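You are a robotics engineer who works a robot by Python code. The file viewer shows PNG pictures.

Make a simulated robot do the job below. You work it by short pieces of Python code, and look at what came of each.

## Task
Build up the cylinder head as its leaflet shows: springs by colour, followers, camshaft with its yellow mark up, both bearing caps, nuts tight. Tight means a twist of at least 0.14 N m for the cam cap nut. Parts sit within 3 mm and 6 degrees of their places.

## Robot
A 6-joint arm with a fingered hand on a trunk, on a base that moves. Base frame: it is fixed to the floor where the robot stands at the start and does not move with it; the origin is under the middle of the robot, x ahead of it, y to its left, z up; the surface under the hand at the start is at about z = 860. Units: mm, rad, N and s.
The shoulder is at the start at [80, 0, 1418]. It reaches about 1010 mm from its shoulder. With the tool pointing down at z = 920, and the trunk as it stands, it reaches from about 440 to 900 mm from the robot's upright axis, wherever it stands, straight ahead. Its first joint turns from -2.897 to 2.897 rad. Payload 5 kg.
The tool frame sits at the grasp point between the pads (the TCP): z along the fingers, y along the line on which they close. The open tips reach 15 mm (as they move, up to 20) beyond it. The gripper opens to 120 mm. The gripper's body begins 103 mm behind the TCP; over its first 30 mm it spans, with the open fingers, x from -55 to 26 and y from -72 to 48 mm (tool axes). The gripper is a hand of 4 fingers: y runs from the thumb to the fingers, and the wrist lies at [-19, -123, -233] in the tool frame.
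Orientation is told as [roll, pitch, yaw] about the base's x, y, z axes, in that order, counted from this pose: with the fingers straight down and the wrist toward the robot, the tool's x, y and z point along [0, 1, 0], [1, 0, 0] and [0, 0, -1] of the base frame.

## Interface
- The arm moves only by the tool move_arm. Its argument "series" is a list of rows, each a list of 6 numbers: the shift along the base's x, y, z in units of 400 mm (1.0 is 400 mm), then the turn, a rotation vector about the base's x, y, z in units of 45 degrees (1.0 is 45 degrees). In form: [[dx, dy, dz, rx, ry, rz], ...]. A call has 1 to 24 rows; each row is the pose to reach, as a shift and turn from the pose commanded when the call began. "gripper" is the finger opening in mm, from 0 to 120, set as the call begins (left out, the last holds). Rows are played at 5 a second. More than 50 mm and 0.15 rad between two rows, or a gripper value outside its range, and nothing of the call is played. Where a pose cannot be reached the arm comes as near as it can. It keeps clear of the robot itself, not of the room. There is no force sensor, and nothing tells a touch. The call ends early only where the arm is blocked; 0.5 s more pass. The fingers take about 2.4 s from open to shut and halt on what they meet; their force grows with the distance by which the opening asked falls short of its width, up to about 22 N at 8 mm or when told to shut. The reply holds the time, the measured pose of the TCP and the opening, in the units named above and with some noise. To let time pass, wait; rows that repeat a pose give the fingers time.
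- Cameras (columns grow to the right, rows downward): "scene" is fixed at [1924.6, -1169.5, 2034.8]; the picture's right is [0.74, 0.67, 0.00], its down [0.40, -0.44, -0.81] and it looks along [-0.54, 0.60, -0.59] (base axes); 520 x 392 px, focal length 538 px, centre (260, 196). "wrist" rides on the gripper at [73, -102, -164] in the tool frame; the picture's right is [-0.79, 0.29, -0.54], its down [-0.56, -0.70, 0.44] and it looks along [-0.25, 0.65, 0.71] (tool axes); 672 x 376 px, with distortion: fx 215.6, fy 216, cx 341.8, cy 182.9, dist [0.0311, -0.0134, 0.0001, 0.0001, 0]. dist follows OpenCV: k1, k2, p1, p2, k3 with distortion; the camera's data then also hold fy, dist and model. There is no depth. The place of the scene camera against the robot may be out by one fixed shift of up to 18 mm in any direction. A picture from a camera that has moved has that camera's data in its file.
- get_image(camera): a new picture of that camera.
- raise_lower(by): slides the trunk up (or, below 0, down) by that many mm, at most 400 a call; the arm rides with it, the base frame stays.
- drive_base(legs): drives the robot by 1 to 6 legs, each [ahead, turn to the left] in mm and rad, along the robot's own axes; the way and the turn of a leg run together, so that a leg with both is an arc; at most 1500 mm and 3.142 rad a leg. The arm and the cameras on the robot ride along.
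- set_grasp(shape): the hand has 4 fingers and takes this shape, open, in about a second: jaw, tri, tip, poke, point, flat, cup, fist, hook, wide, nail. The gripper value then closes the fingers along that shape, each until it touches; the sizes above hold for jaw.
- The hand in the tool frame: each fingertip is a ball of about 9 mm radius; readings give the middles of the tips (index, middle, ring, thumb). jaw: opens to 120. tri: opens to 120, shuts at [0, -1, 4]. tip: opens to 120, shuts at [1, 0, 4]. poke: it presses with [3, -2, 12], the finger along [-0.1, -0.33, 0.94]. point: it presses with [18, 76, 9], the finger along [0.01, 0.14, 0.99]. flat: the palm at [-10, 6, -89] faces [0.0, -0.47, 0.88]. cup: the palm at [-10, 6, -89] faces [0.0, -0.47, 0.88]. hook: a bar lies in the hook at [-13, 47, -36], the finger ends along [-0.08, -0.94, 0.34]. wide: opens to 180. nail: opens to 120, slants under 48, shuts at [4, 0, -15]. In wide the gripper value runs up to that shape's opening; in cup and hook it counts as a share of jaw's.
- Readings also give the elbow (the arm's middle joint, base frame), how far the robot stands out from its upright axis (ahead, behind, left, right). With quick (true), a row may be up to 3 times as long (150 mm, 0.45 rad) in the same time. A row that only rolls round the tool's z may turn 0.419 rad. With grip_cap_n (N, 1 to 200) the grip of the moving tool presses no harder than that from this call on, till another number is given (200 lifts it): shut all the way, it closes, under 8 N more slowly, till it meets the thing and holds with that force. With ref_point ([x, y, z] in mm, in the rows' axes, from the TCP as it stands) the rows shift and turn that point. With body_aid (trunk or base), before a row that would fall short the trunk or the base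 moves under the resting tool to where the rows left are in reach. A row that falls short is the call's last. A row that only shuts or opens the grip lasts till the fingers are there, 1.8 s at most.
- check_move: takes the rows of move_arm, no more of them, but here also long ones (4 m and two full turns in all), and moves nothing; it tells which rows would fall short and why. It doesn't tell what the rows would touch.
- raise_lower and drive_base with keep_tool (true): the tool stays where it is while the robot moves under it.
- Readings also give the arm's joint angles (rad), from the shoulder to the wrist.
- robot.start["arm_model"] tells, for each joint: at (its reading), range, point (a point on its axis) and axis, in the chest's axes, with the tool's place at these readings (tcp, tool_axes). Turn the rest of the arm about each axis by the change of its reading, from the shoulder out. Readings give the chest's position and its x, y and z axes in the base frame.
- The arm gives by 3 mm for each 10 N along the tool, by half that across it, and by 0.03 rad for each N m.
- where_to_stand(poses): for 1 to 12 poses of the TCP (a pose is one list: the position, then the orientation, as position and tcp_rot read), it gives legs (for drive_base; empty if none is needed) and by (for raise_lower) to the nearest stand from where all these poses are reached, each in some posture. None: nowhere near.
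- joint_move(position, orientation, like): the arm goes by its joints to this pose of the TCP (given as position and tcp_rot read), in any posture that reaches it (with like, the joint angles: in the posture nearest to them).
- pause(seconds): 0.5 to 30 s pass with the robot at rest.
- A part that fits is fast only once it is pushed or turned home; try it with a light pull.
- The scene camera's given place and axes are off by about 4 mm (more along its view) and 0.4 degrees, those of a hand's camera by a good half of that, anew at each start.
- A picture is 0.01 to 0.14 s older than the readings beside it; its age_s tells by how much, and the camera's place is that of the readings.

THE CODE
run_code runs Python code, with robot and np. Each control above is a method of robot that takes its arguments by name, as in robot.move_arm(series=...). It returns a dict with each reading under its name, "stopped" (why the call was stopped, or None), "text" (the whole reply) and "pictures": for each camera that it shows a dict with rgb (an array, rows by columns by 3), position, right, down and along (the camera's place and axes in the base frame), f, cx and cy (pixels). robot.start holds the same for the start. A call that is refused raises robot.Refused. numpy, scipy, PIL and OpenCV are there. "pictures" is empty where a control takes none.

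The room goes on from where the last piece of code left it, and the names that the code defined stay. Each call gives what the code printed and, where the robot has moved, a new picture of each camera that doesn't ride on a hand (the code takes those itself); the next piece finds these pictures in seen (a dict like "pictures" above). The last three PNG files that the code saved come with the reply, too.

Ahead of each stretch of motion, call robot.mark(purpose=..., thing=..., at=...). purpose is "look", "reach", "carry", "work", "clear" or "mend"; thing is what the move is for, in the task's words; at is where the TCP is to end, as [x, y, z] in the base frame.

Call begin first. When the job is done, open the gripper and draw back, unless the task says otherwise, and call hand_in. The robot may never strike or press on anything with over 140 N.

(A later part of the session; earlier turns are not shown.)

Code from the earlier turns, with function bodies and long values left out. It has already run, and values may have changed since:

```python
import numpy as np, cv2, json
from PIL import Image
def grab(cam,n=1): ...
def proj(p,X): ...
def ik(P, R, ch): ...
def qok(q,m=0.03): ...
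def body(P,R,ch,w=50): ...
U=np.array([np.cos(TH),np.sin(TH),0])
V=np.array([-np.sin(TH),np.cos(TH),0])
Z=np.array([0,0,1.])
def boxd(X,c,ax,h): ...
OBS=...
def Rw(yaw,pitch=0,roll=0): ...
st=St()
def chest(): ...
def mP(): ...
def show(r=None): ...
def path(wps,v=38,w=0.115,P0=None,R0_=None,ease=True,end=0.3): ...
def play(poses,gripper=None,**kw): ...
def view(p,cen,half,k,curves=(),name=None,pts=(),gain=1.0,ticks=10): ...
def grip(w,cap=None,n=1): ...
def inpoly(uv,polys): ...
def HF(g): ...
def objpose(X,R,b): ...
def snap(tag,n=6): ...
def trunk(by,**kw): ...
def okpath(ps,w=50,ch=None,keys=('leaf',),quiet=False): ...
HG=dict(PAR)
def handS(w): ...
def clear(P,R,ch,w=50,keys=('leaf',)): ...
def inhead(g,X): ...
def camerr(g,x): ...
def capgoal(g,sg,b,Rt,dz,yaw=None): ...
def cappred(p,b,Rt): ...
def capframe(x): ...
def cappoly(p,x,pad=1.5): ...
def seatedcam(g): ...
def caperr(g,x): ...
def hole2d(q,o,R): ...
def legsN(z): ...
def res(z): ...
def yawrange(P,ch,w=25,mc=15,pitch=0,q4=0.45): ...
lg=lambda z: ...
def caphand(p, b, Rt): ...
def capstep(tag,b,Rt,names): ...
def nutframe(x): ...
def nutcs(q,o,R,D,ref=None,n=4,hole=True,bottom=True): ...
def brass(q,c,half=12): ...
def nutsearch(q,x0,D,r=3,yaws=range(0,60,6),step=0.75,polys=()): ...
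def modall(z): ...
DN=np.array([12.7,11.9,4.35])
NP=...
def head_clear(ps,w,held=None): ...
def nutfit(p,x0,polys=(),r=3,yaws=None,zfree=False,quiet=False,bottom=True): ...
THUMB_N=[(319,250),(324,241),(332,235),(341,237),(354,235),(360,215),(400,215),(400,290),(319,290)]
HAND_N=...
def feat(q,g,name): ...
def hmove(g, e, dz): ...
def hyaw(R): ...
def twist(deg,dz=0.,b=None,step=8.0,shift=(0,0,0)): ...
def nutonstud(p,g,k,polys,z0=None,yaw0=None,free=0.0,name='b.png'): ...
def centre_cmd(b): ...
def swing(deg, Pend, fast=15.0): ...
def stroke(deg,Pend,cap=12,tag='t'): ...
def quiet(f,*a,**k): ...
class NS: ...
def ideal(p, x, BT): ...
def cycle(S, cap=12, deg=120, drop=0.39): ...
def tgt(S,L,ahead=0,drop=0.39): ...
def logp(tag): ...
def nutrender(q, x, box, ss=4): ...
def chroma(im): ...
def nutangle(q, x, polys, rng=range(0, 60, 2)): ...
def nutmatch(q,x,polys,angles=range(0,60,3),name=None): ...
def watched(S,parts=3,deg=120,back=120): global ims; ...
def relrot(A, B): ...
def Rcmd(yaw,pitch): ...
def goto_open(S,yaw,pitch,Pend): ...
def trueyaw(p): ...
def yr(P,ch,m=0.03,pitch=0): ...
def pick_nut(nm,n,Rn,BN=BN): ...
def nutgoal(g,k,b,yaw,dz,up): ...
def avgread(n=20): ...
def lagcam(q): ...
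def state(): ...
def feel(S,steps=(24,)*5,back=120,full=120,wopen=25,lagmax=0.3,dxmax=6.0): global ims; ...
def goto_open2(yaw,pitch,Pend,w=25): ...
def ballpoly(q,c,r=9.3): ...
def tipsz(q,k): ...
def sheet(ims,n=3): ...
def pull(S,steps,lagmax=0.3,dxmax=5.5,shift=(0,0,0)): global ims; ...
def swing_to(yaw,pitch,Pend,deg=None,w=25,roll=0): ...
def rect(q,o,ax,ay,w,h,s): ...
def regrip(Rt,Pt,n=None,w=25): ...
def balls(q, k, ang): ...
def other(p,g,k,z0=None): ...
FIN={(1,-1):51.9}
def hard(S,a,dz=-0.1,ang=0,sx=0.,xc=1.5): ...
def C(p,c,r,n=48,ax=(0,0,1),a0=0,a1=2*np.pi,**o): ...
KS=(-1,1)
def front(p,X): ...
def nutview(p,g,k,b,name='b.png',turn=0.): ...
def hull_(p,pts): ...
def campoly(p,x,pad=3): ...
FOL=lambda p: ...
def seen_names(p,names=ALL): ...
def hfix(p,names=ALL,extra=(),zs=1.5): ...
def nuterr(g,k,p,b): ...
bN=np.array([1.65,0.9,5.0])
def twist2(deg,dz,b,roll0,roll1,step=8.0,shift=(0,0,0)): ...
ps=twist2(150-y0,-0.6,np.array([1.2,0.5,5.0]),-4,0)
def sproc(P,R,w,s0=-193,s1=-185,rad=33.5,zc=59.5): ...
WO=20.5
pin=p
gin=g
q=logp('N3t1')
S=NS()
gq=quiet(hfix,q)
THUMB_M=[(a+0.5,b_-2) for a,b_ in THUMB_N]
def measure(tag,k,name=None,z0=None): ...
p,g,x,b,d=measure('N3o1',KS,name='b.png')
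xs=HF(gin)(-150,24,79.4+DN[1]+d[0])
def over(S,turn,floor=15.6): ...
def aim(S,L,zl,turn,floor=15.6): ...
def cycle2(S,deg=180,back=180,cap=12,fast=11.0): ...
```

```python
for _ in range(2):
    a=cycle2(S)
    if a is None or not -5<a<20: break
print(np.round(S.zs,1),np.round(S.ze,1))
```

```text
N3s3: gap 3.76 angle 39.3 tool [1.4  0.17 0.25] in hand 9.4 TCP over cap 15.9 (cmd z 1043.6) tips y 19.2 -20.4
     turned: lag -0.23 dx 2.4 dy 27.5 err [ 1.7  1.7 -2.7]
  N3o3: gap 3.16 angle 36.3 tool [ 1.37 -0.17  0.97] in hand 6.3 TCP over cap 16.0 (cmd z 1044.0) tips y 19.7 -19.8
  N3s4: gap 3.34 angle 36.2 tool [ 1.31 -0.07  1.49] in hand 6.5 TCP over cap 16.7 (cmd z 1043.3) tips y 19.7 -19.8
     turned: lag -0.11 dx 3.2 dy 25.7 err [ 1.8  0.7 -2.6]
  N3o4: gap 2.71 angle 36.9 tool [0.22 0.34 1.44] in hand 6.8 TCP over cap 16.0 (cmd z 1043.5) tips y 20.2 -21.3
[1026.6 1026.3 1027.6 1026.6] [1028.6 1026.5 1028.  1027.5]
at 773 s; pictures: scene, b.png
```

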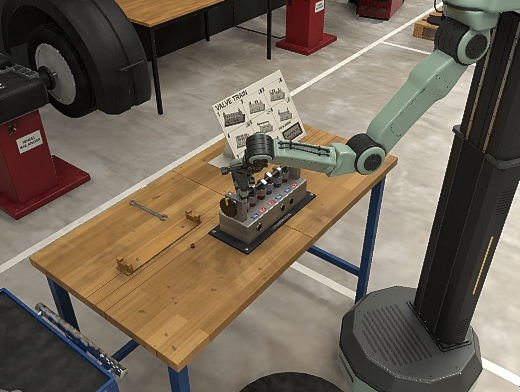

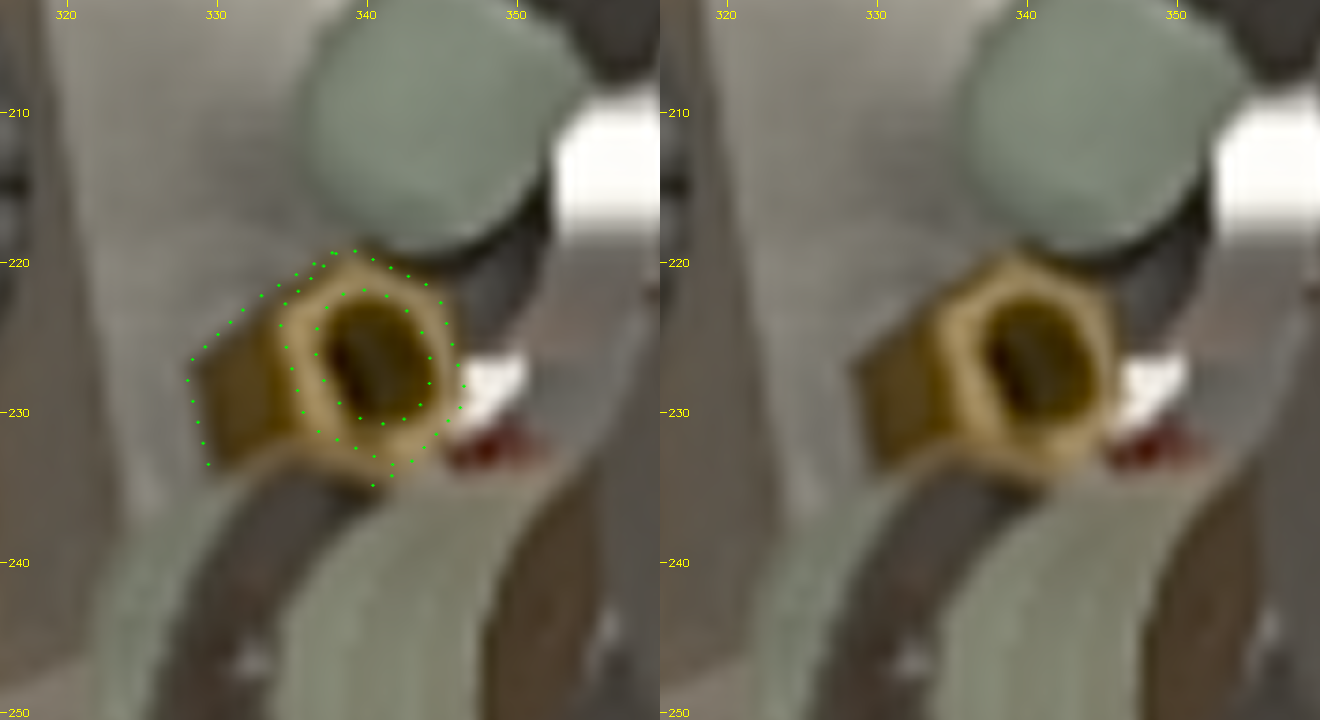

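```python
S.g0=5.2
for _ in range(4):
    a=cycle2(S)
    if a is None or not -3<a<16: break
print(S.turn,np.round(S.zs,1),np.round(S.ze,1))
```

```text
N3s5: gap 2.81 angle 36.0 tool [ 0.04 -0.25  1.7 ] in hand 6.1 TCP over cap 16.4 (cmd z 1042.9) tips y 20.2 -21.3
     turned: lag 0.17 dx 2.7 dy 26.9 err [ 1.8  0.3 -3.2]
  N3o5: gap 1.44 angle 37.7 tool [ 0.51 -0.07  1.84] in hand 8.0 TCP over cap 15.2 (cmd z 1043.2) tips y 19.8 -20.3
  N3s6: gap 2.60 angle 39.5 tool [ 1.   -0.4   0.95] in hand 9.5 TCP over cap 15.5 (cmd z 1042.3) tips y 19.7 -20.3
     turned: lag -0.17 dx 0.1 dy 27.7 err [ 2.6  0.9 -1.7]
  N3o6: gap 0.47 angle 31.5 tool [ 0.74 -0.33  2.6 ] in hand 1.4 TCP over cap 15.0 (cmd z 1043.3) tips y 19.7 -21.6
  N3s7: gap 2.43 angle 36.5 tool [ 0.62 -1.12  1.7 ] in hand 6.1 TCP over cap 16.0 (cmd z 1042.4) tips y 19.7 -20.5
     turned: lag -0.11 dx 2.8 dy 26.2 err [ 0.4 -0.1 -4.2]
  N3o7: gap 0.06 angle 34.2 tool [ 0.95 -0.84  3.37] in hand 4.2 TCP over cap 15.3 (cmd z 1043.4) tips y 19.1 -20.2
  N3s8: gap 1.52 angle 35.2 tool [ 0.24 -0.2   1.89] in hand 5.0 TCP over cap 15.3 (cmd z 1042.3) tips y 19.1 -20.2
     turned: lag -0.23 dx 1.7 dy 26.3 err [ 1.1  0.1 -2.8]
  N3o8: gap -0.63 angle 36.6 tool [ 0.69 -0.81  3.95] in hand 6.8 TCP over cap 15.2 (cmd z 1043.4) tips y 18.7 -19.8
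1428 [1026.6 1026.3 1027.6 1026.6 1026.5 1026.9 1026.3 1027. ] [1028.6 1026.5 1028.  1027.5 1028.1 1028.4 1028.1 1028.1]
at 822 s; pictures: scene, b.png
```

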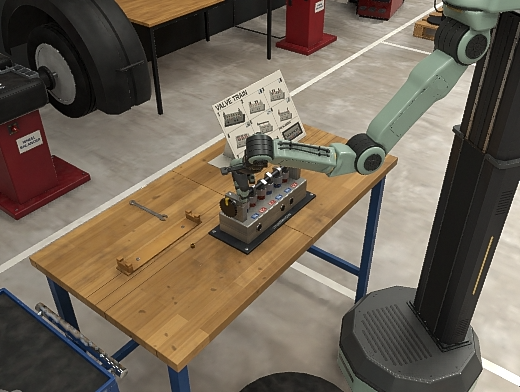

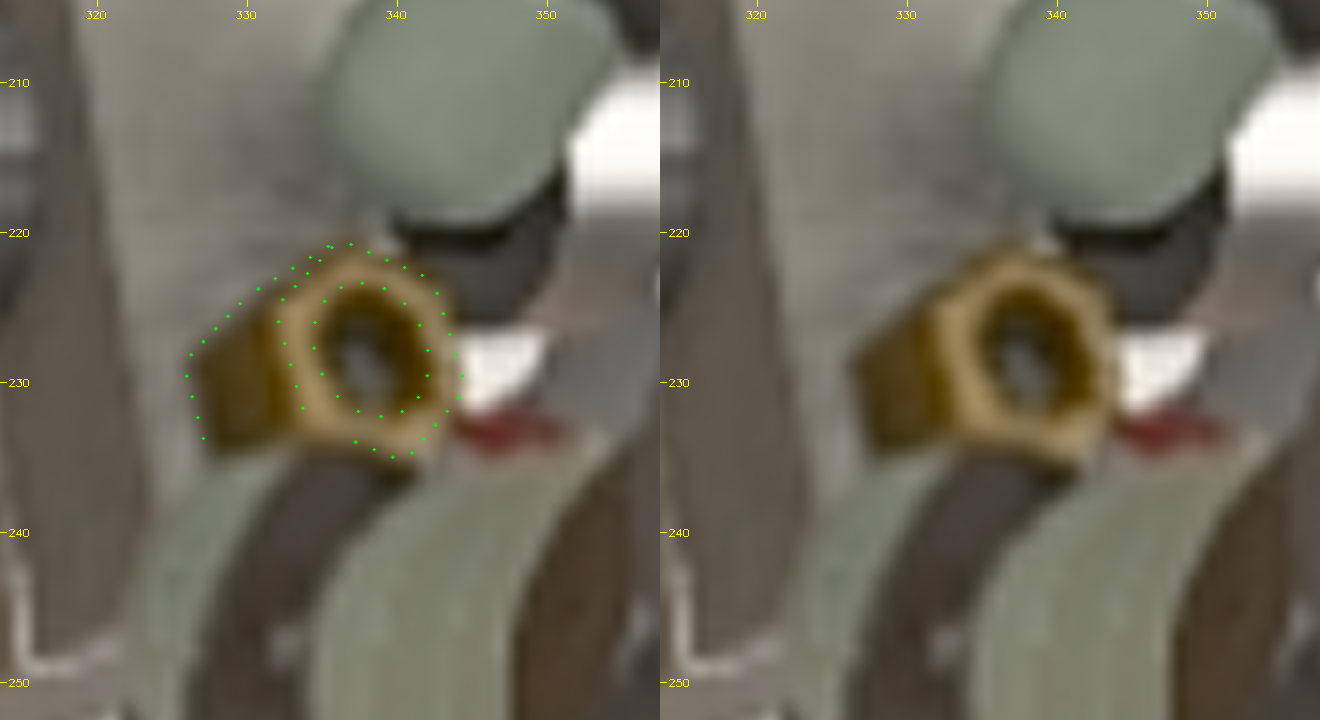

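```python
S.i+=1
ps=swing(180,aim(S,S.Ls,S.zs,S.turn,floor=15.3),fast=11); play(ps)
p,g,x,b,d=measure(f'{S.nm}s{S.i}',S.k); S.Ls.append(np.r_[ideal(p,x,S.BT),S.turn]); S.zs.append(p['cP'][2]-p['overcap'])
ims=[]; grip(0,cap=14); q=logp('N3c9'); print('    ',balls(q,S.k,36.6))
Pe=aim(S,S.Le,S.ze,S.turn,floor=15.0); P0=st.P.copy(); done=0
for a in (62,14,14):
    done+=a; play(twist(-a,0,b=np.zeros(3),shift=P0+(Pe-P0)*done/180-st.P)); S.turn+=a; q=logp(f'N3p9_{done}'); lag,dx,dy=state(); print('    ',balls(q,S.k,36.6-done),'dx',round(dx,1), 'over',round(q['P'][2]-quiet(hfix,q)['hz']-79.4,1))
    if dx>=5 or dx<-1.5 or dy<22 or lag>0.35: break
sheet(ims,2)
```

```text
N3s9: gap 1.20 angle 37.5 tool [ 0.62 -0.72  2.56] in hand 7.5 TCP over cap 15.7 (cmd z 1042.1) tips y 18.7 -19.8
N3c9 tips [ 3.5 11.8  5. ] [  0.5 -15.5   3.3] w 9.1 yaw 329.81 yaw err -0.19 err [ 2.9 -0.5 -1.3]
     [(342.3, 12.7, 'u', -1.3, 'z', 11.0), (151.1, 14.9, 'u', 1.4, 'z', 12.7)]
N3p9_62 tips [ 3.5 11.8  5. ] [ -2.5 -14.9   2.9] w 8.2 yaw 267.93 yaw err -0.07 err [ 2.3 -0.3 -2. ]
     [(286.2, 12.8, 'u', -2.6, 'z', 10.7), (95.6, 14.7, 'u', -0.2, 'z', 12.8)] dx 6.0 over 15.7
at 830 s; pictures: scene, a.png
```

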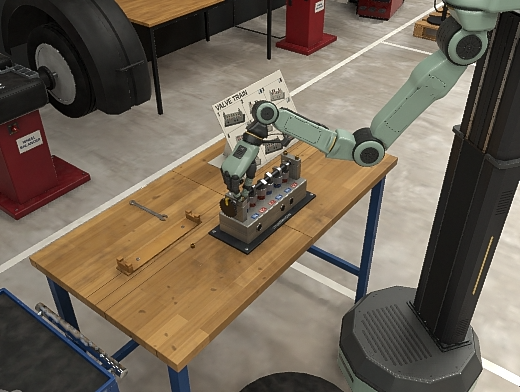

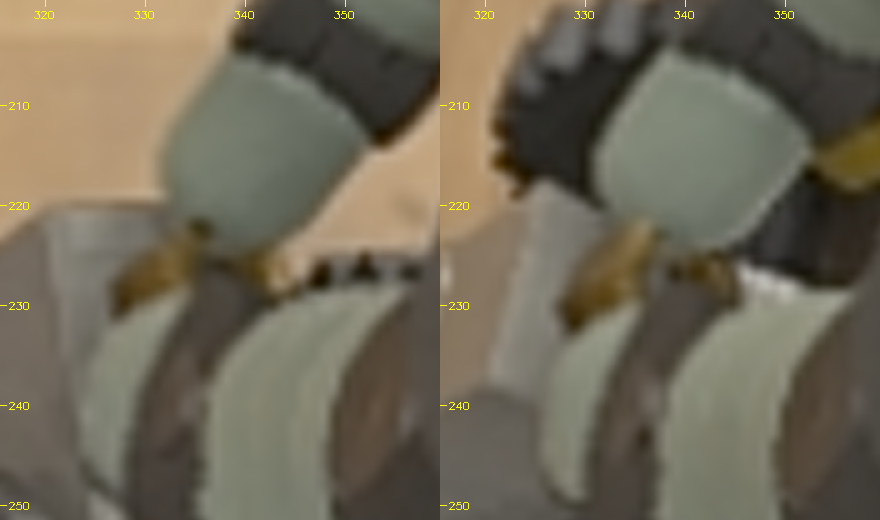

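```python
grip(WO); p,g,x,b,d=measure('N3o9',S.k,name='b.png')
X=HF(g)(-150,24,79.4+DN[1]); print(ideal(p,np.r_[X,0],np.array([0,0,1.4])), np.round(S.Ls,1)[-4:])
```

```text
N3o9: gap 0.03 angle 52.2 tool [-0.28 -0.21  3.48] in hand 24.3 TCP over cap 15.4 (cmd z 1042.4) tips y 20.2 -20.5
[ 985.28 -209.39 1040.32] [[ 986.  -209.7 1042.7  888. ]
 [ 985.2 -209.6 1042.  1068. ]
 [ 985.8 -210.3 1041.7 1248. ]
 [ 985.4 -209.8 1040.9 1428. ]]
at 832 s; pictures: scene, b.png
```

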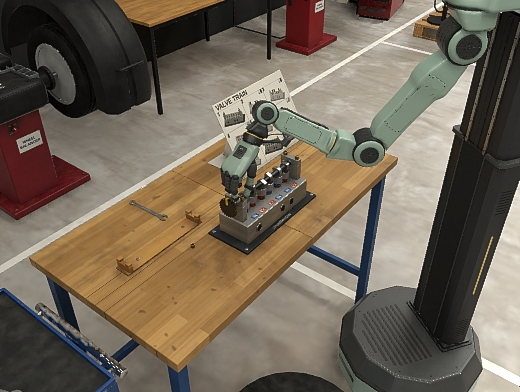

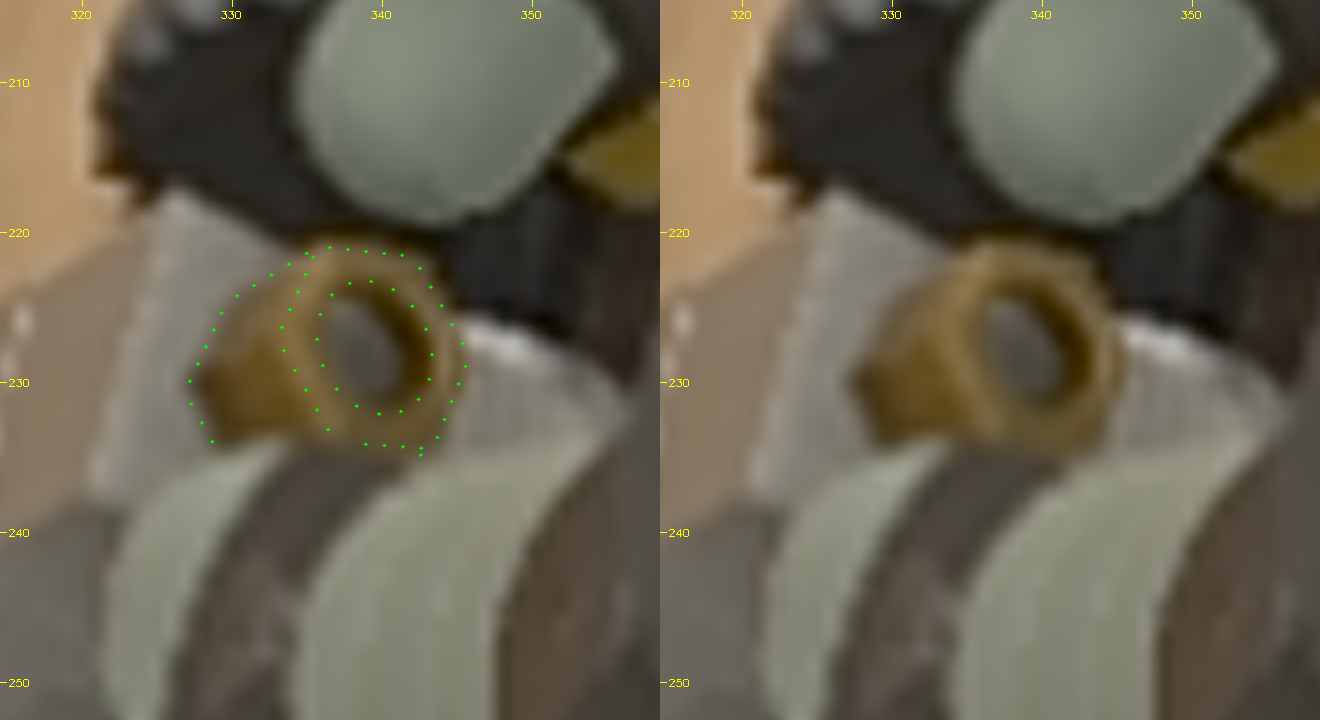

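```python
Rt=Rw(284,-4,0); Pt=np.array([985.5,-209.3,1040.2])-1.9*np.r_[Rt[:2,0],0]+0.3*np.r_[Rt[:2,1],0]
regrip(Rt,Pt,w=21); p,g,x,b,d=measure('N3s10',S.k,name='b.png'); S.i=10; print('lag',state(),tipsz(p,S.k))
```

```text
N3s10: gap 0.01 angle 55.5 tool [ 2.53 -0.46  0.61] in hand 11.5 TCP over cap 12.6 (cmd z 1040.2) tips y 20.2 -20.5
lag (np.float64(-0.03149941386027422), np.float64(1.9000000000000001), np.float64(40.7)) [array([-20.8,   2.7,   8.5]), array([19.1, -6.2,  8.6])]
at 833 s; pictures: scene, b.png
```

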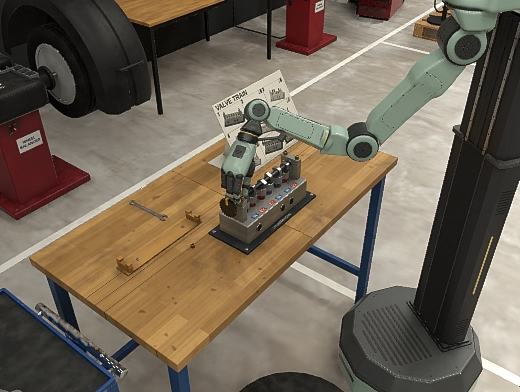

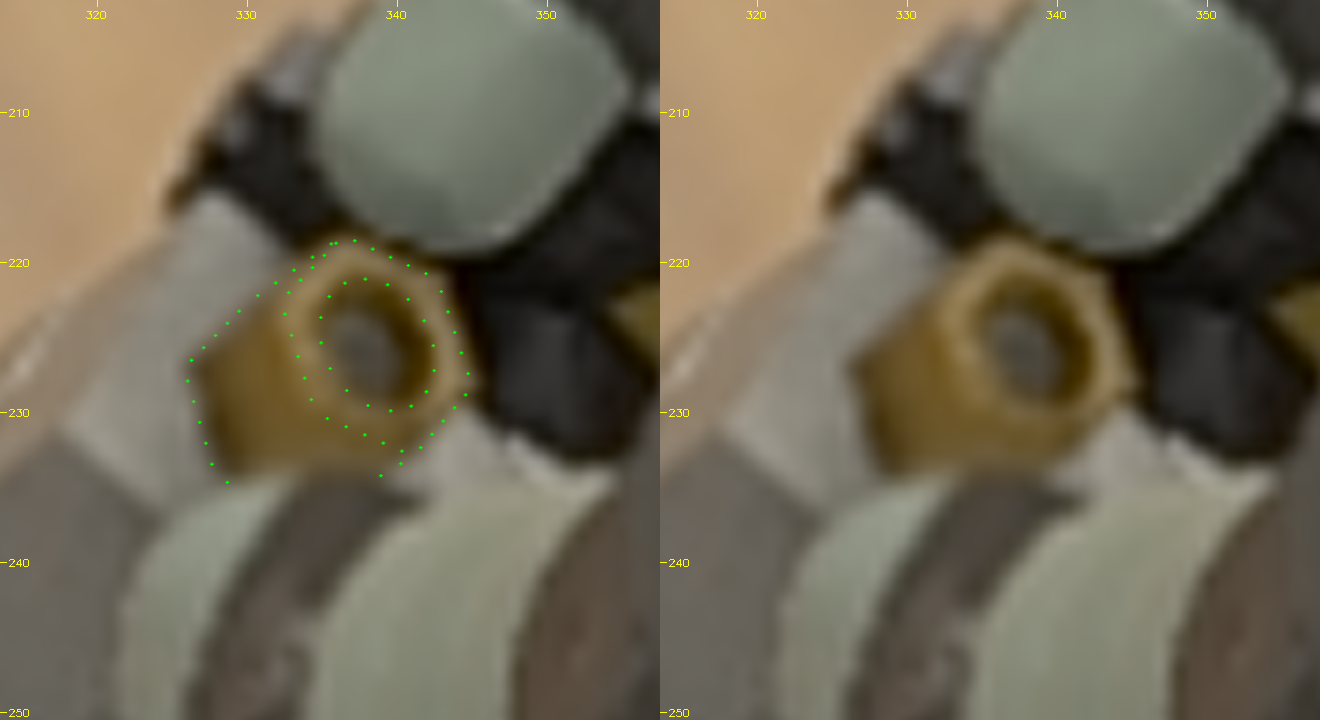

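```python
ims=[]; Pc=st.P+[0,0,0.5]+0.45*np.r_[st.R[:2,0],0]
play([(Pc,st.R),(Pc,st.R)],gripper=0,grip_cap_n=200); q=logp('N3c10'); print('    ',balls(q,S.k,54)); S.pull=0
def hard(S,a,dz=-0.1,ang=0,sx=0.,xc=2.0):
    play(twist(-a,0,b=np.array([xc,0,0]),shift=np.array([0,0,dz])+sx*np.r_[st.R[:2,0],0])); S.pull=getattr(S,'pull',0)+a; q=logp(f'{S.nm}p{S.i}_{S.pull}')
    gg=quiet(hfix,q); bb=q['R'].T@(HF(gg)(S.k[0]*150,S.k[1]*24,79.4+9)-q['P'])
    print('    ',balls(q,S.k,ang),'dx',round(state()[1],1),'nut axis in tool',bb[:2].round(1)); sheet(ims,3); return q
if state()[2]<30: q=hard(S,22,-0.1,50)
```

```text
N3c10 tips [ 1.5 11.   5. ] [ -0.4 -14.4   2.4] w 8.0 yaw 283.97 yaw err -0.03 err [ 2.4 -0.4 -2.8]
     [(280.6, 12.2, 'u', 2.8, 'z', 8.2), (115.1, 13.6, 'u', -0.3, 'z', 9.1)]
N3p10_22 tips [ 4.2 10.5  4.8] [ -4.4 -13.4   1.9] w 6.6 yaw 262.08 yaw err 0.08 err [ 2.9 -1.4 -3.1]
     [(280.8, 11.8, 'u', 1.9, 'z', 8.6), (102.4, 13.7, 'u', 1.8, 'z', 10.0)] dx 8.6 nut axis in tool [ 0.4 -0.6]
at 836 s; pictures: scene, a.png
```

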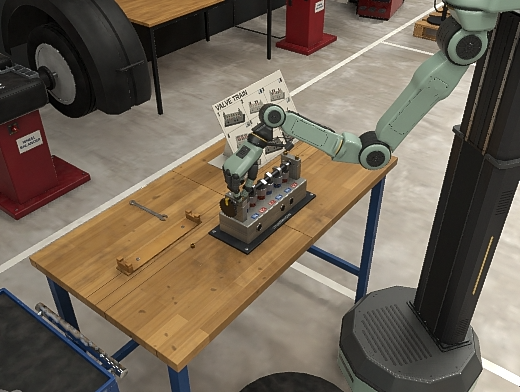

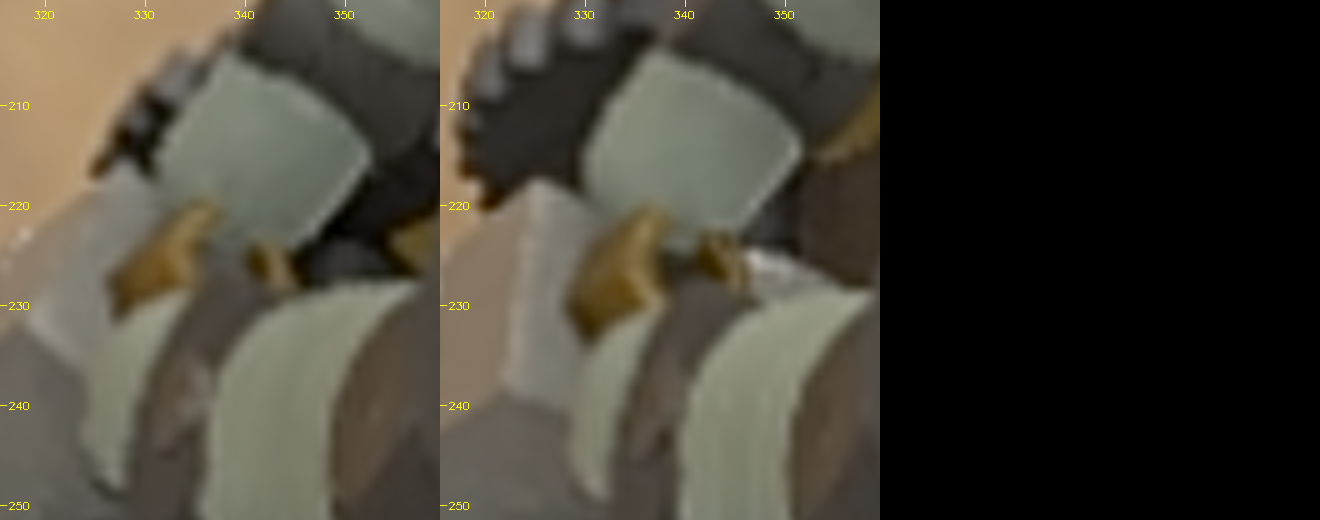

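```python
q=hard(S,8,0.7,50,sx=-0.3)
```

```text
N3p10_30 tips [ 4.2 10.5  4.8] [ -2.8 -14.    3.4] w 6.2 yaw 254.12 yaw err 0.12 err [ 2.5 -1.2 -2.8]
     [(268.6, 11.7, 'u', 4.3, 'z', 9.6), (91.5, 13.8, 'u', 4.4, 'z', 9.2)] dx 7.0 nut axis in tool [ 1.3 -0.8]
at 837 s; pictures: scene, a.png
```

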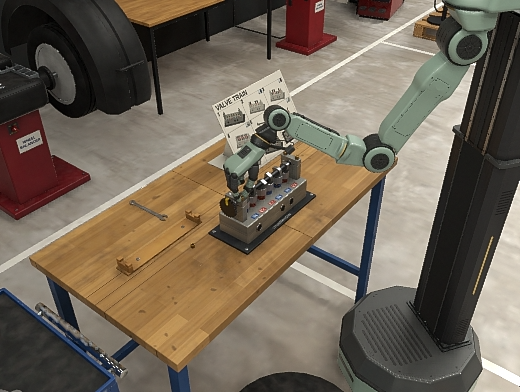

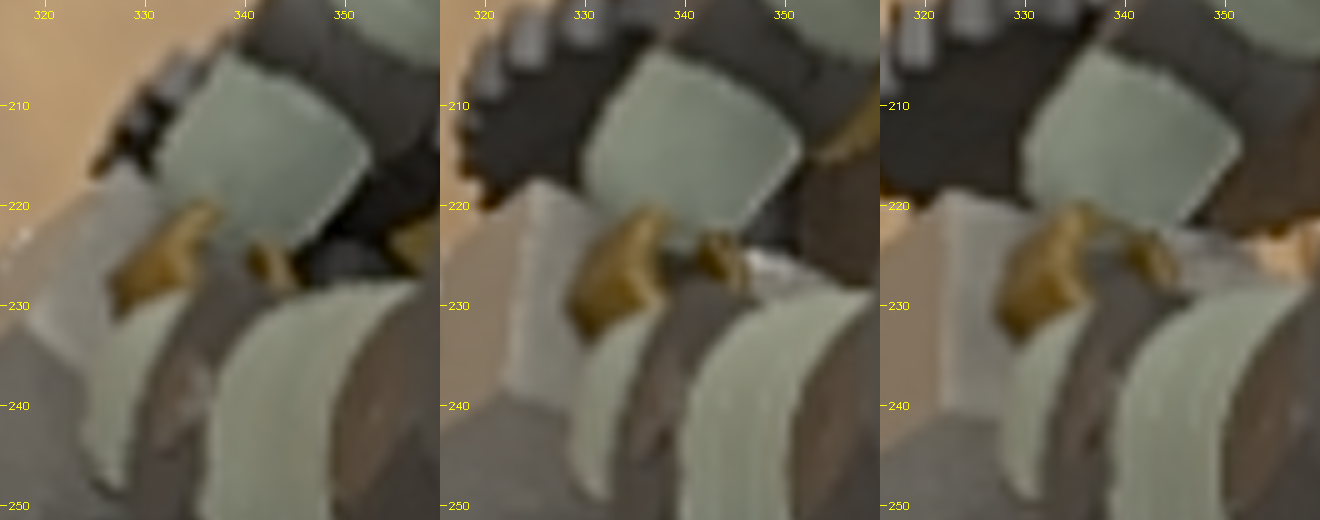

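```python
q=hard(S,7,0.0,38,sx=0.0)
```

```text
N3p10_37 tips [ 3.2 12.2  5. ] [ -1.9 -13.    2.3] w 6.6 yaw 247.13 yaw err 0.13 err [-1.6 -0.6 -1.6]
     [(242.8, 12.7, 'u', 7.3, 'z', 9.8), (92.8, 14.0, 'u', 1.3, 'z', 10.7)] dx 5.1 nut axis in tool [ 4.1 -0.5]
at 838 s; pictures: scene, a.png
```

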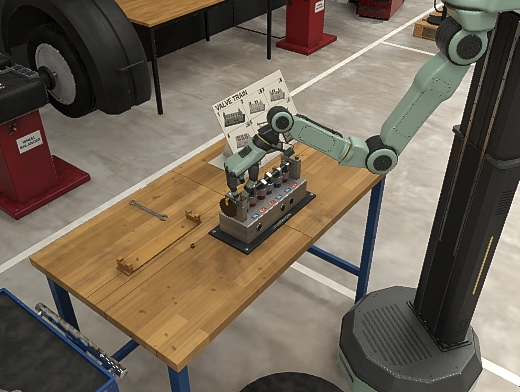

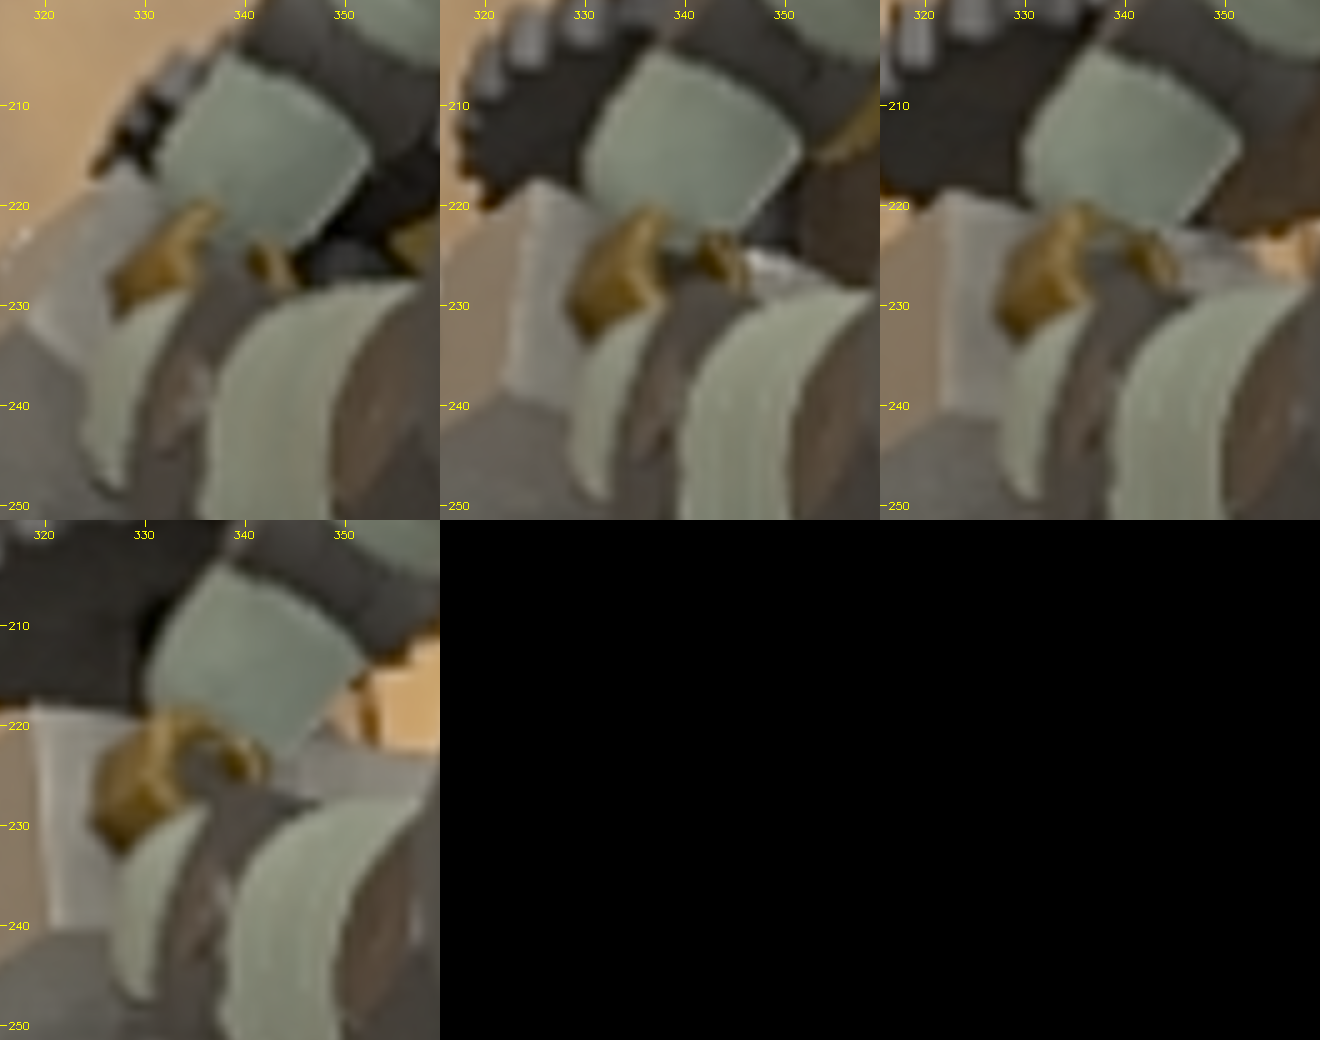

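```python
grip(WO); print(state(), mP()-st.P); p,g,x,b,d=measure('N3o10',S.k,name='b.png')
```

```text
(np.float64(-0.10186875882450863), np.float64(0.2), np.float64(40.3)) [ 2.73 -0.87 -4.1 ]
  N3o10: gap -0.59 angle 46.4 tool [ 0.17 -0.18  2.5 ] in hand -20.5 TCP over cap 13.8 (cmd z 1041.3) tips y 18.7 -21.6
at 840 s; pictures: scene, b.png
```

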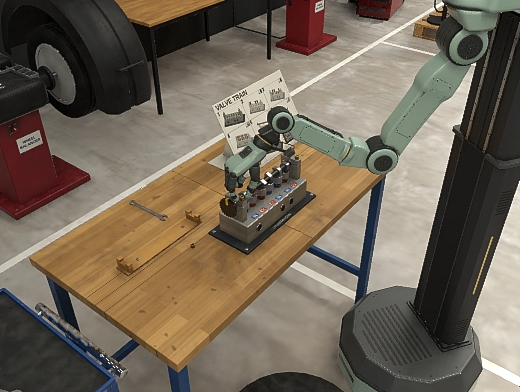

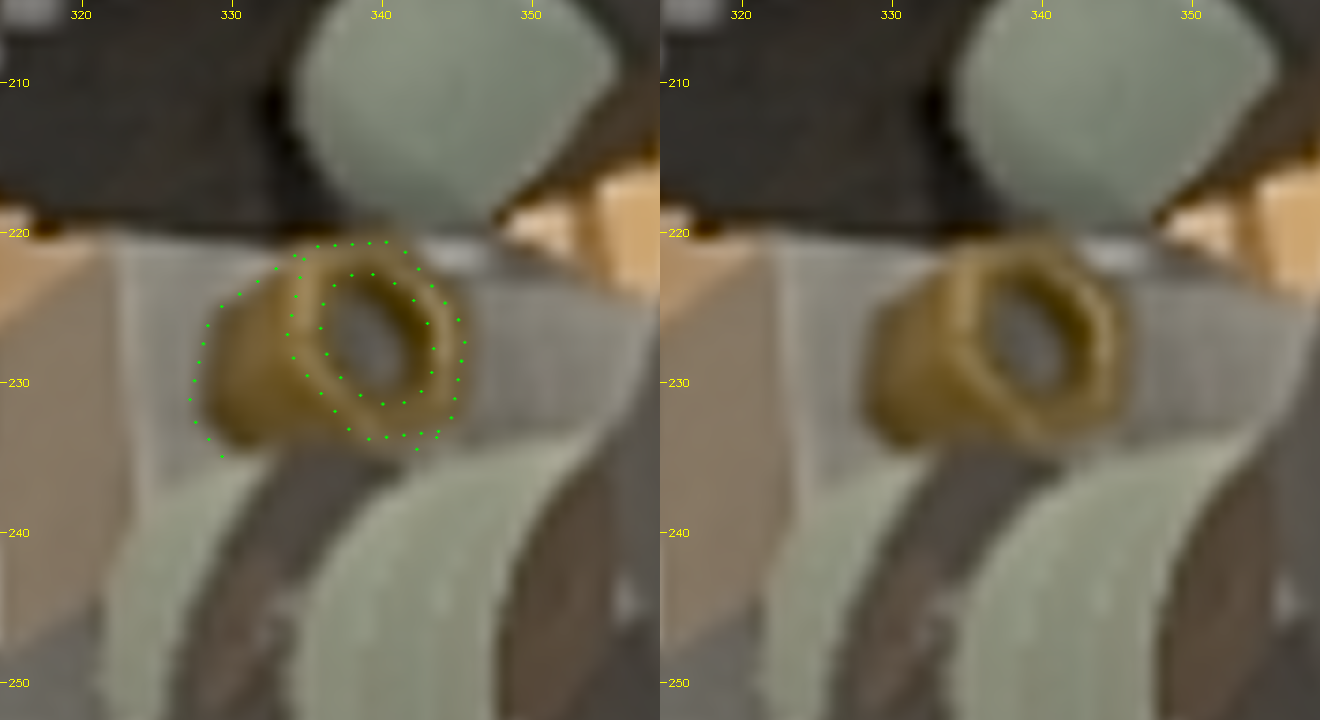

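```python
SN3=S; FIN[(-1,1)]=46.4; n4=NP['N4']; LL=[]
for q_ in st.pics[-45:]:
    v=n4[:3]-np.array(q_['position'])
    if v@np.array(q_['along'])>0.5*np.linalg.norm(v):
        u=proj(q_,n4[:3])[0]
        if 15<u[0]<660 and 15<u[1]<360 and not inpoly(u[None],[HAND_N])[0]: LL.append((q_['id'],q_['tag'],round(np.linalg.norm(v)),u.round()))
print(LL)
c0=chest()
for tz in (1430,1410):
    ch=(c0[0],c0[1],c0[2],tz)
    for yaw in (157,172,187,202,217,232,247,262,277):
        R=Rw(yaw,0); P=n4[:3]+[0,0,3.3]; q=ik(P,R,ch)
        if q is None: print(tz,yaw,None); continue
        Hs=handS(26); Xw=Hs[:,:3]@R.T+P
        print(tz,yaw,'q4',q[3].round(2),'q6',q[5].round(2),'sprocket',sproc(P,R,26),'head',round(clear(P,R,ch,26,('head',))))
for tz in (1410,1420,1430,1440,1450,1460): print(tz,yr(HF(HG)(-150,-24,96),(c0[0],c0[1],c0[2],tz)))
```

```text
[(282, 'N2p21_24', 642, array([337., 116.])), (283, 'N2p21_29', 637, array([325., 106.])), (284, 'N2o21', 635, array([325., 107.])), (285, 'N3hover', 592, array([369.,  57.])), (286, 'N3at', 598, array([419.,  89.])), (287, 'N3held', 600, array([417.,  89.])), (288, 'N3up', 602, array([413.,  93.])), (289, 'N3over', 444, array([351., 291.])), (290, 'N3low', 438, array([352., 291.])), (291, 'N3in', 435, array([354., 291.])), (292, 'N3t1', 371, array([181., 195.])), (293, 'N3o1', 370, array([182., 194.])), (294, 'N3s2', 420, array([360., 316.])), (295, 'N3t2', 367, array([182., 194.])), (296, 'N3o2', 369, array([183., 193.])), (297, 'N3s3', 419, array([362., 316.])), (298, 'N3t3', 366, array([180., 194.])), (299, 'N3o3', 367, array([182., 193.])), (300, 'N3s4', 420, array([361., 315.])), (301, 'N3t4', 366, array([182., 194.])), (302, 'N3o4', 368, array([184., 193.])), (303, 'N3s5', 420, array([362., 316.])), (304, 'N3t5', 366, array([182.,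 194.])), (305, 'N3o5', 366, array([181., 194.])), (306, 'N3s6', 419, array([361., 316.])), (307, 'N3t6', 367, array([181., 194.])), (308, 'N3o6', 365, array([181., 194.])), (309, 'N3s7', 419, array([361., 317.])), (310, 'N3t7', 364, array([182., 195.])), (311, 'N3o7', 366, array([182., 194.])), (312, 'N3s8', 419, array([362., 317.])), (313, 'N3t8', 365, array([181., 195.])), (314, 'N3o8', 366, array([181., 194.])), (315, 'N3s9', 418, array([362., 317.])), (316, 'N3c9', 419, array([362., 316.])), (323, 'N3p10_37', 438, array([327., 201.])), (324, 'N3o10', 438, array([329., 200.]))]
1430 157 None
1430 172 None
1430 187 None
1430 202 q4 0.5 q6 -0.89 sprocket 0.7 head 67
1430 217 q4 0.62 q6 -0.84 sprocket -12.0 head 63
1430 232 q4 0.61 q6 -0.81 sprocket -11.3 head 58
1430 247 q4 0.45 q6 -0.77 sprocket 0.0 head 52
1430 262 None
1430 277 None
1410 157 None
1410 172 None
1410 187 None
1410 202 q4 0.63 q6 -0.97 sprocket 0.7 head 67
1410 217 q4 0.72 q6 -0.92 sprocket -12.0 head 63
1410 232 q4 0.71 q6 -0.89 sprocket -11.3 head 58
1410 247 q4 0.6 q6 -0.87 sprocket 0.0 head 52
1410 262 None
1410 277 None
1410 (149, 329, 180)
1420 (147, 341, 194)
1430 (145, 339, 194)
1440 (141, 339, 198)
1450 (139, 337, 198)
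1460 (135, 335, 200)
at 840 s; pictures: none, as the robot has not moved
```

```python
xs=[]
for i in (293,296,299,302,305,308,311,314,297,300,303,306,324):
    q_=st.pics[i]; gg=quiet(hfix,q_); x_,b_,cs=nutfit(q_,n4+[gg['hx']-HG['hx'],gg['hy']-HG['hy'],gg['hz']-945.7,0],r=3,yaws=range(0,60,10),quiet=True)
    xs.append(np.r_[x_[:2]-[gg['hx']-HG['hx'],gg['hy']-HG['hy']],x_[3]%60])
print(np.round(xs,1))
def sprocB(P,R,w,ch):
    q,Sx=body(P,R,ch,w)
    if Sx is None: return -999
    L=np.array([inhead(HG,a) for a in Sx[:,:3]]); ds=np.maximum(np.maximum(-194-L[:,0],L[:,0]+184),0); dr=np.maximum(np.hypot(L[:,1],L[:,2]-59.5)-34,0)
    c=(np.hypot(ds,dr)-Sx[:,3]).min(); H=HF(HG)
    return min(c,(boxd(Sx[:,:3],H(-150,0,46),[U,V,Z],np.array([36,11,46.]))-Sx[:,3]).min())
res=[]
for tz in (1430,1400,1370):
    ch=(c0[0],c0[1],c0[2],tz)
    for yaw in (203,210,218,226,233,262,268,275):
        for pit in (0,4):
            for rol in (-24,-16,-8,0,8,16):
                R=Rw(yaw,pit,rol); P=n4[:3]+[0,0,3.3]; q=ik(P,R,ch)
                if qok(q) and q[3]>0.5: res.append((round(sprocB(P,R,26,ch)),tz,yaw,pit,rol,float(q[3].round(2))))
for r_ in sorted(res,reverse=True)[:45]: print(r_)
```

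```text
[[ 891.2 -341.7   36.5]
 [ 890.6 -342.4   37.3]
 [ 891.3 -341.6   40.5]
 [ 891.  -341.6   37.9]
 [ 890.9 -341.7   40.4]
 [ 891.3 -342.1   39. ]
 [ 891.  -342.3   36.6]
 [ 890.7 -342.3   40.6]
 [ 891.  -342.3   35.9]
 [ 890.4 -342.2   35.8]
 [ 890.4 -343.2   27.5]
 [ 890.6 -343.    45.9]
 [ 896.3 -347.    37.2]]
(36, 1370, 226, 4, -24, 0.53)
(33, 1370, 210, 0, -16, 0.51)
(30, 1370, 218, 4, -16, 0.52)
(27, 1400, 226, 0, -24, 0.52)
(27, 1370, 226, 0, -24, 0.68)
(25, 1400, 233, 4, -24, 0.52)
(25, 1370, 233, 4, -24, 0.68)
(21, 1400, 218, 0, -16, 0.52)
(21, 1370, 218, 0, -16, 0.68)
(21, 1370, 203, 0, -8, 0.62)
(20, 1370, 226, 4, -16, 0.65)
(20, 1370, 210, 4, -8, 0.58)
(15, 1400, 233, 0, -24, 0.67)
(15, 1370, 233, 0, -24, 0.8)
(12, 1400, 218, 4, -8, 0.52)
(12, 1400, 210, 0, -8, 0.58)
(12, 1370, 218, 4, -8, 0.67)
(12, 1370, 210, 0, -8, 0.72)
(11, 1400, 233, 4, -16, 0.6)
(11, 1370, 233, 4, -16, 0.73)
(10, 1400, 226, 0, -16, 0.66)
(10, 1370, 226, 0, -16, 0.78)
(9, 1370, 233, 4, 16, 0.64)
(6, 1400, 233, 4, 8, 0.57)
(6, 1400, 226, 4, -8, 0.59)
(6, 1400, 203, 4, 0, 0.56)
(6, 1370, 233, 4, 8, 0.71)
(6, 1370, 226, 4, -8, 0.73)
(6, 1370, 203, 4, 0, 0.7)
(2, 1430, 218, 0, -8, 0.5)
(2, 1400, 233, 4, -8, 0.63)
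(2, 1400, 218, 0, -8, 0.68)
(2, 1370, 233, 4, -8, 0.75)
(2, 1370, 218, 0, -8, 0.8)
(1, 1400, 233, 4, 0, 0.62)
(1, 1400, 210, 4, 0, 0.61)
(1, 1370, 233, 4, 0, 0.74)
(1, 1370, 210, 4, 0, 0.74)
(0, 1430, 233, 0, -16, 0.58)
(0, 1400, 233, 0, -16, 0.73)
(0, 1370, 233, 0, -16, 0.84)
(-1, 1400, 226, 4, 8, 0.65)
(-1, 1370, 226, 4, 8, 0.77)
(-2, 1430, 203, 0, 0, 0.51)
(-2, 1400, 233, 0, 16, 0.63)
at 840 s; pictures: none, as the robot has not moved
```

```python
n4=np.array([891.,-342.2,871.9,38.5]); Rn=Rw(205,0,-8); dzT=-122
Ph=n4[:3]+[0,0,36]+(st.P-mP())*[1,1,1]; Pup=Ph-[0,0,dzT]; P0=st.P.copy()
ps=path([(P0+[0,0,26],Rw(247,-3,0)),(np.array([955,-250,1088.]),Rw(232,-1.5,-3)),(np.array([905,-322,1066.]),Rw(213,0,-7)),(Pup,Rn)],v=38)
okpath(ps,21); print([round(sprocB(a,b_,21,chest())) for a,b_ in ps]); print(head_clear(ps,21)); print(all(qok(ik(a,b_,chest())) for a,b_ in ps))
c0=chest()
def allclear(P,R,w,ch):
    q,Sx=body(P,R,ch,w); H=HF(HG); Bx=[(H(sg*150,0,46),[36,11,46]) for sg in (-1,1)]+[(H(0,0,60),[21,140,21])]
    return min([sprocB(P,R,w,ch),clear(P,R,ch,w,('leaf','head'))]+[(boxd(Sx[:,:3],o,[U,V,Z],np.array(h,float))-Sx[:,3]).min() for o,h in Bx])
print([round(allclear(Pup+[0,0,t],Rn,26,(c0[0],c0[1],c0[2],c0[3]+t))) for t in (0,-40,-80,dzT)])
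chl=(c0[0],c0[1],c0[2],c0[3]+dzT); print(round(allclear(n4[:3]+[0,0,3.3],Rn,26,chl)),ik(n4[:3]+[0,0,3.3],Rn,chl).round(2))
q,Sx=body(n4[:3]+[0,0,3.3],Rn,chl,26); print('arm over bench',(boxd(Sx[:22,:3],*OBS['table'])-Sx[:22,3]).min().round())
```

```text
rows 10 clear 130 q4min 0.76 q6min -1.51 maxdq 0.2
[2, 21, 31, 36, 33, 35, 48, 62, 68, 71]
[4, 22, 31, 36, 33, 32, 41, 55, 63, 67]
True
[70, 62, 55, 28]
18 [ 0.03  0.92  0.    0.63 -0.49 -1.09  0.66]
arm over bench -0.0
at 840 s; pictures: none, as the robot has not moved
```

```python
robot.mark(purpose='reach',thing='cam cap nut',at=[891.,-342.,875.])
play(ps); trunk(dzT)
p=snap('N4hover'); x,b,cs=nutfit(p,n4,polys=[THUMB_M],r=5,yaws=range(0,60,10)); a=nutmatch(p,x,[THUMB_M],angles=range(0,60,5))[0]; print('flats',a)
u=proj(p,x[:3])[0]; Image.fromarray(np.hstack([view(p,u,(20,20),15,[cs],None,gain=1.4),view(p,u,(20,20),15,[],None,gain=1.4)])).save('a.png')
Image.fromarray(cv2.resize(p['rgb'],None,fx=2,fy=2,interpolation=cv2.INTER_CUBIC)).save('b.png')
```

```text
t 845.4 stop None pos [889.6, -341.2, 908.5] rot [  -8.14    0.11 -154.99] w 20.5 err [ 1.33  0.13 -3.7 ] [ 0.17 -0.05  0.02] chest [1413.7  347.5   -2.1 1373.3]
  tips [[0.5, 18.7, 4.2], [-10.0, -3.8, -56.9], [-32.9, -8.6, -65.8], [0.3, -21.6, 4.1]] q [0.035, 0.902, 0.0, 0.752, -0.469, -1.187, 0.597]
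nut [ 891.45 -343.88  871.9    40.4 ] res 0.225 68 | tool [ 8.36 -0.47 35.78] turn in hand 15.4
flats 39.59555537951536
at 845 s; pictures: scene, a.png, b.png
```

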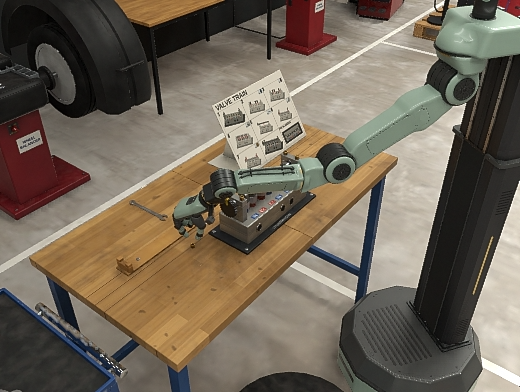

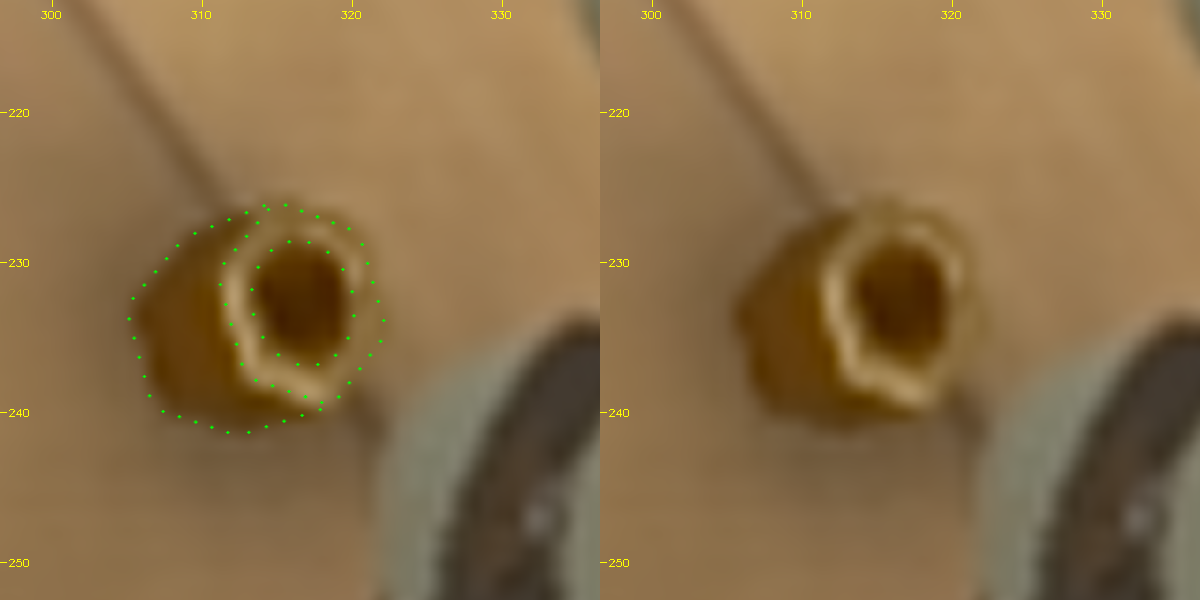

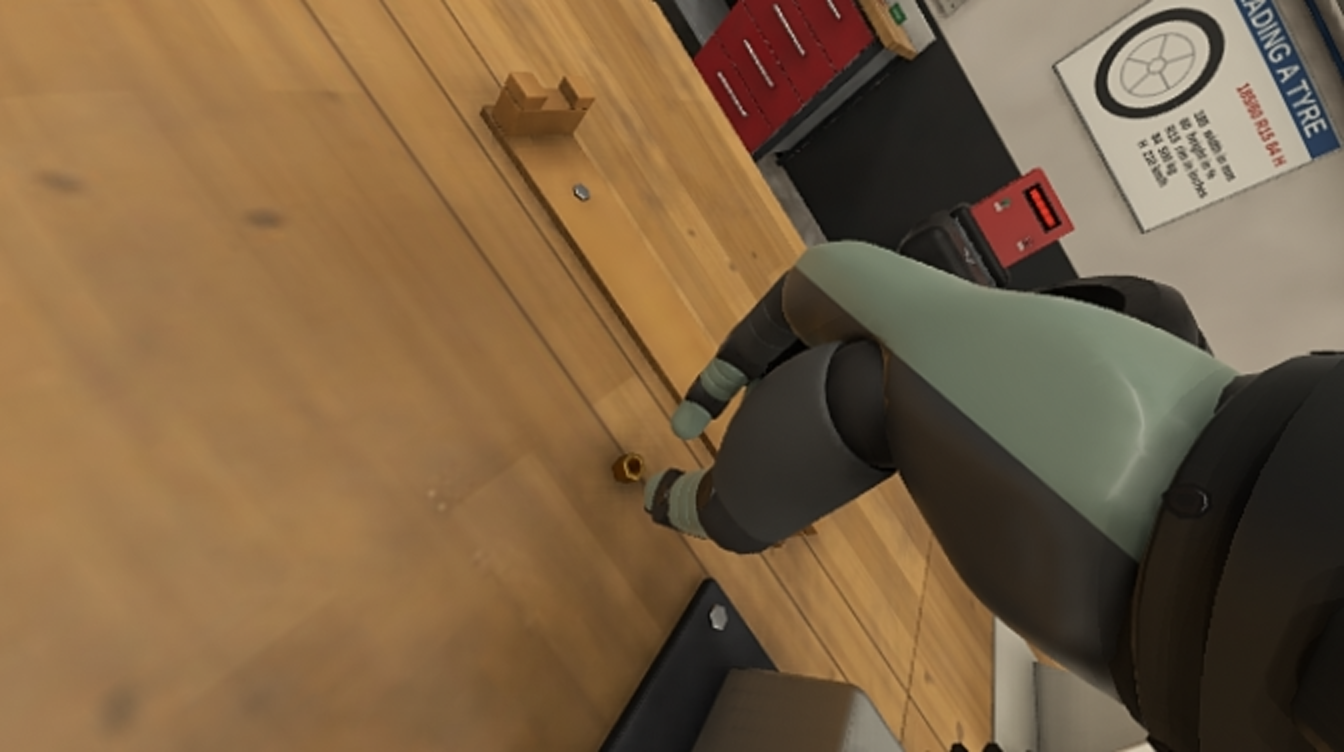

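```python
n4=np.r_[x[:3],40.]; Rn=Rw(206.5,0,-8)
P1,R1=objpose(n4[:3],Rn,np.array([0.8,-0.6,3.7]))
ps=path([(P1+[0,0,13],R1),(P1,R1)],v=10); okpath(ps,26); assert all(qok(ik(a,b_,chest())) for a,b_ in ps); print([round(allclear(a,b_,26,chest())) for a,b_ in ps])
play(ps,gripper=26); show()
p=snap('N4at'); x,b,cs=nutfit(p,n4,polys=[THUMB_N],r=2); Image.fromarray(np.hstack([view(p,(338,227),(22,26),13,[cs],None,gain=1.5),view(p,(338,227),(22,26),13,[],None,gain=1.5)])).save('a.png')
sc=grab('scene',6); Image.fromarray(cv2.resize(sc['rgb'][150:270,160:310],None,fx=7,fy=7,interpolation=cv2.INTER_CUBIC)).save('b.png')
```

```text
rows 6 clear 184 q4min 0.64 q6min -1.18 maxdq 0.03
[27, 25, 22, 20, 20, 19]
t 846.9 stop None pos [890.9, -342.7, 875.9] rot [  -8.02   -0.4  -153.84] w 24.2 err [ 1.44  1.33 -3.48] [ 0.01  0.32 -0.32] chest [1413.6  347.5   -2.1 1373.3]
  tips [[1.1, 22.5, 5.3], [-10.0, -3.8, -56.9], [-32.9, -8.6, -65.8], [0.3, -23.4, 3.4]] q [0.033, 0.909, 0.0, 0.642, -0.487, -1.079, 0.635]
nut [ 892.01 -342.1   871.9    40.23] res 0.249 62 | tool [ 0.51 -1.29  3.96] turn in hand 14.1
at 847 s; pictures: scene, a.png, b.png
```

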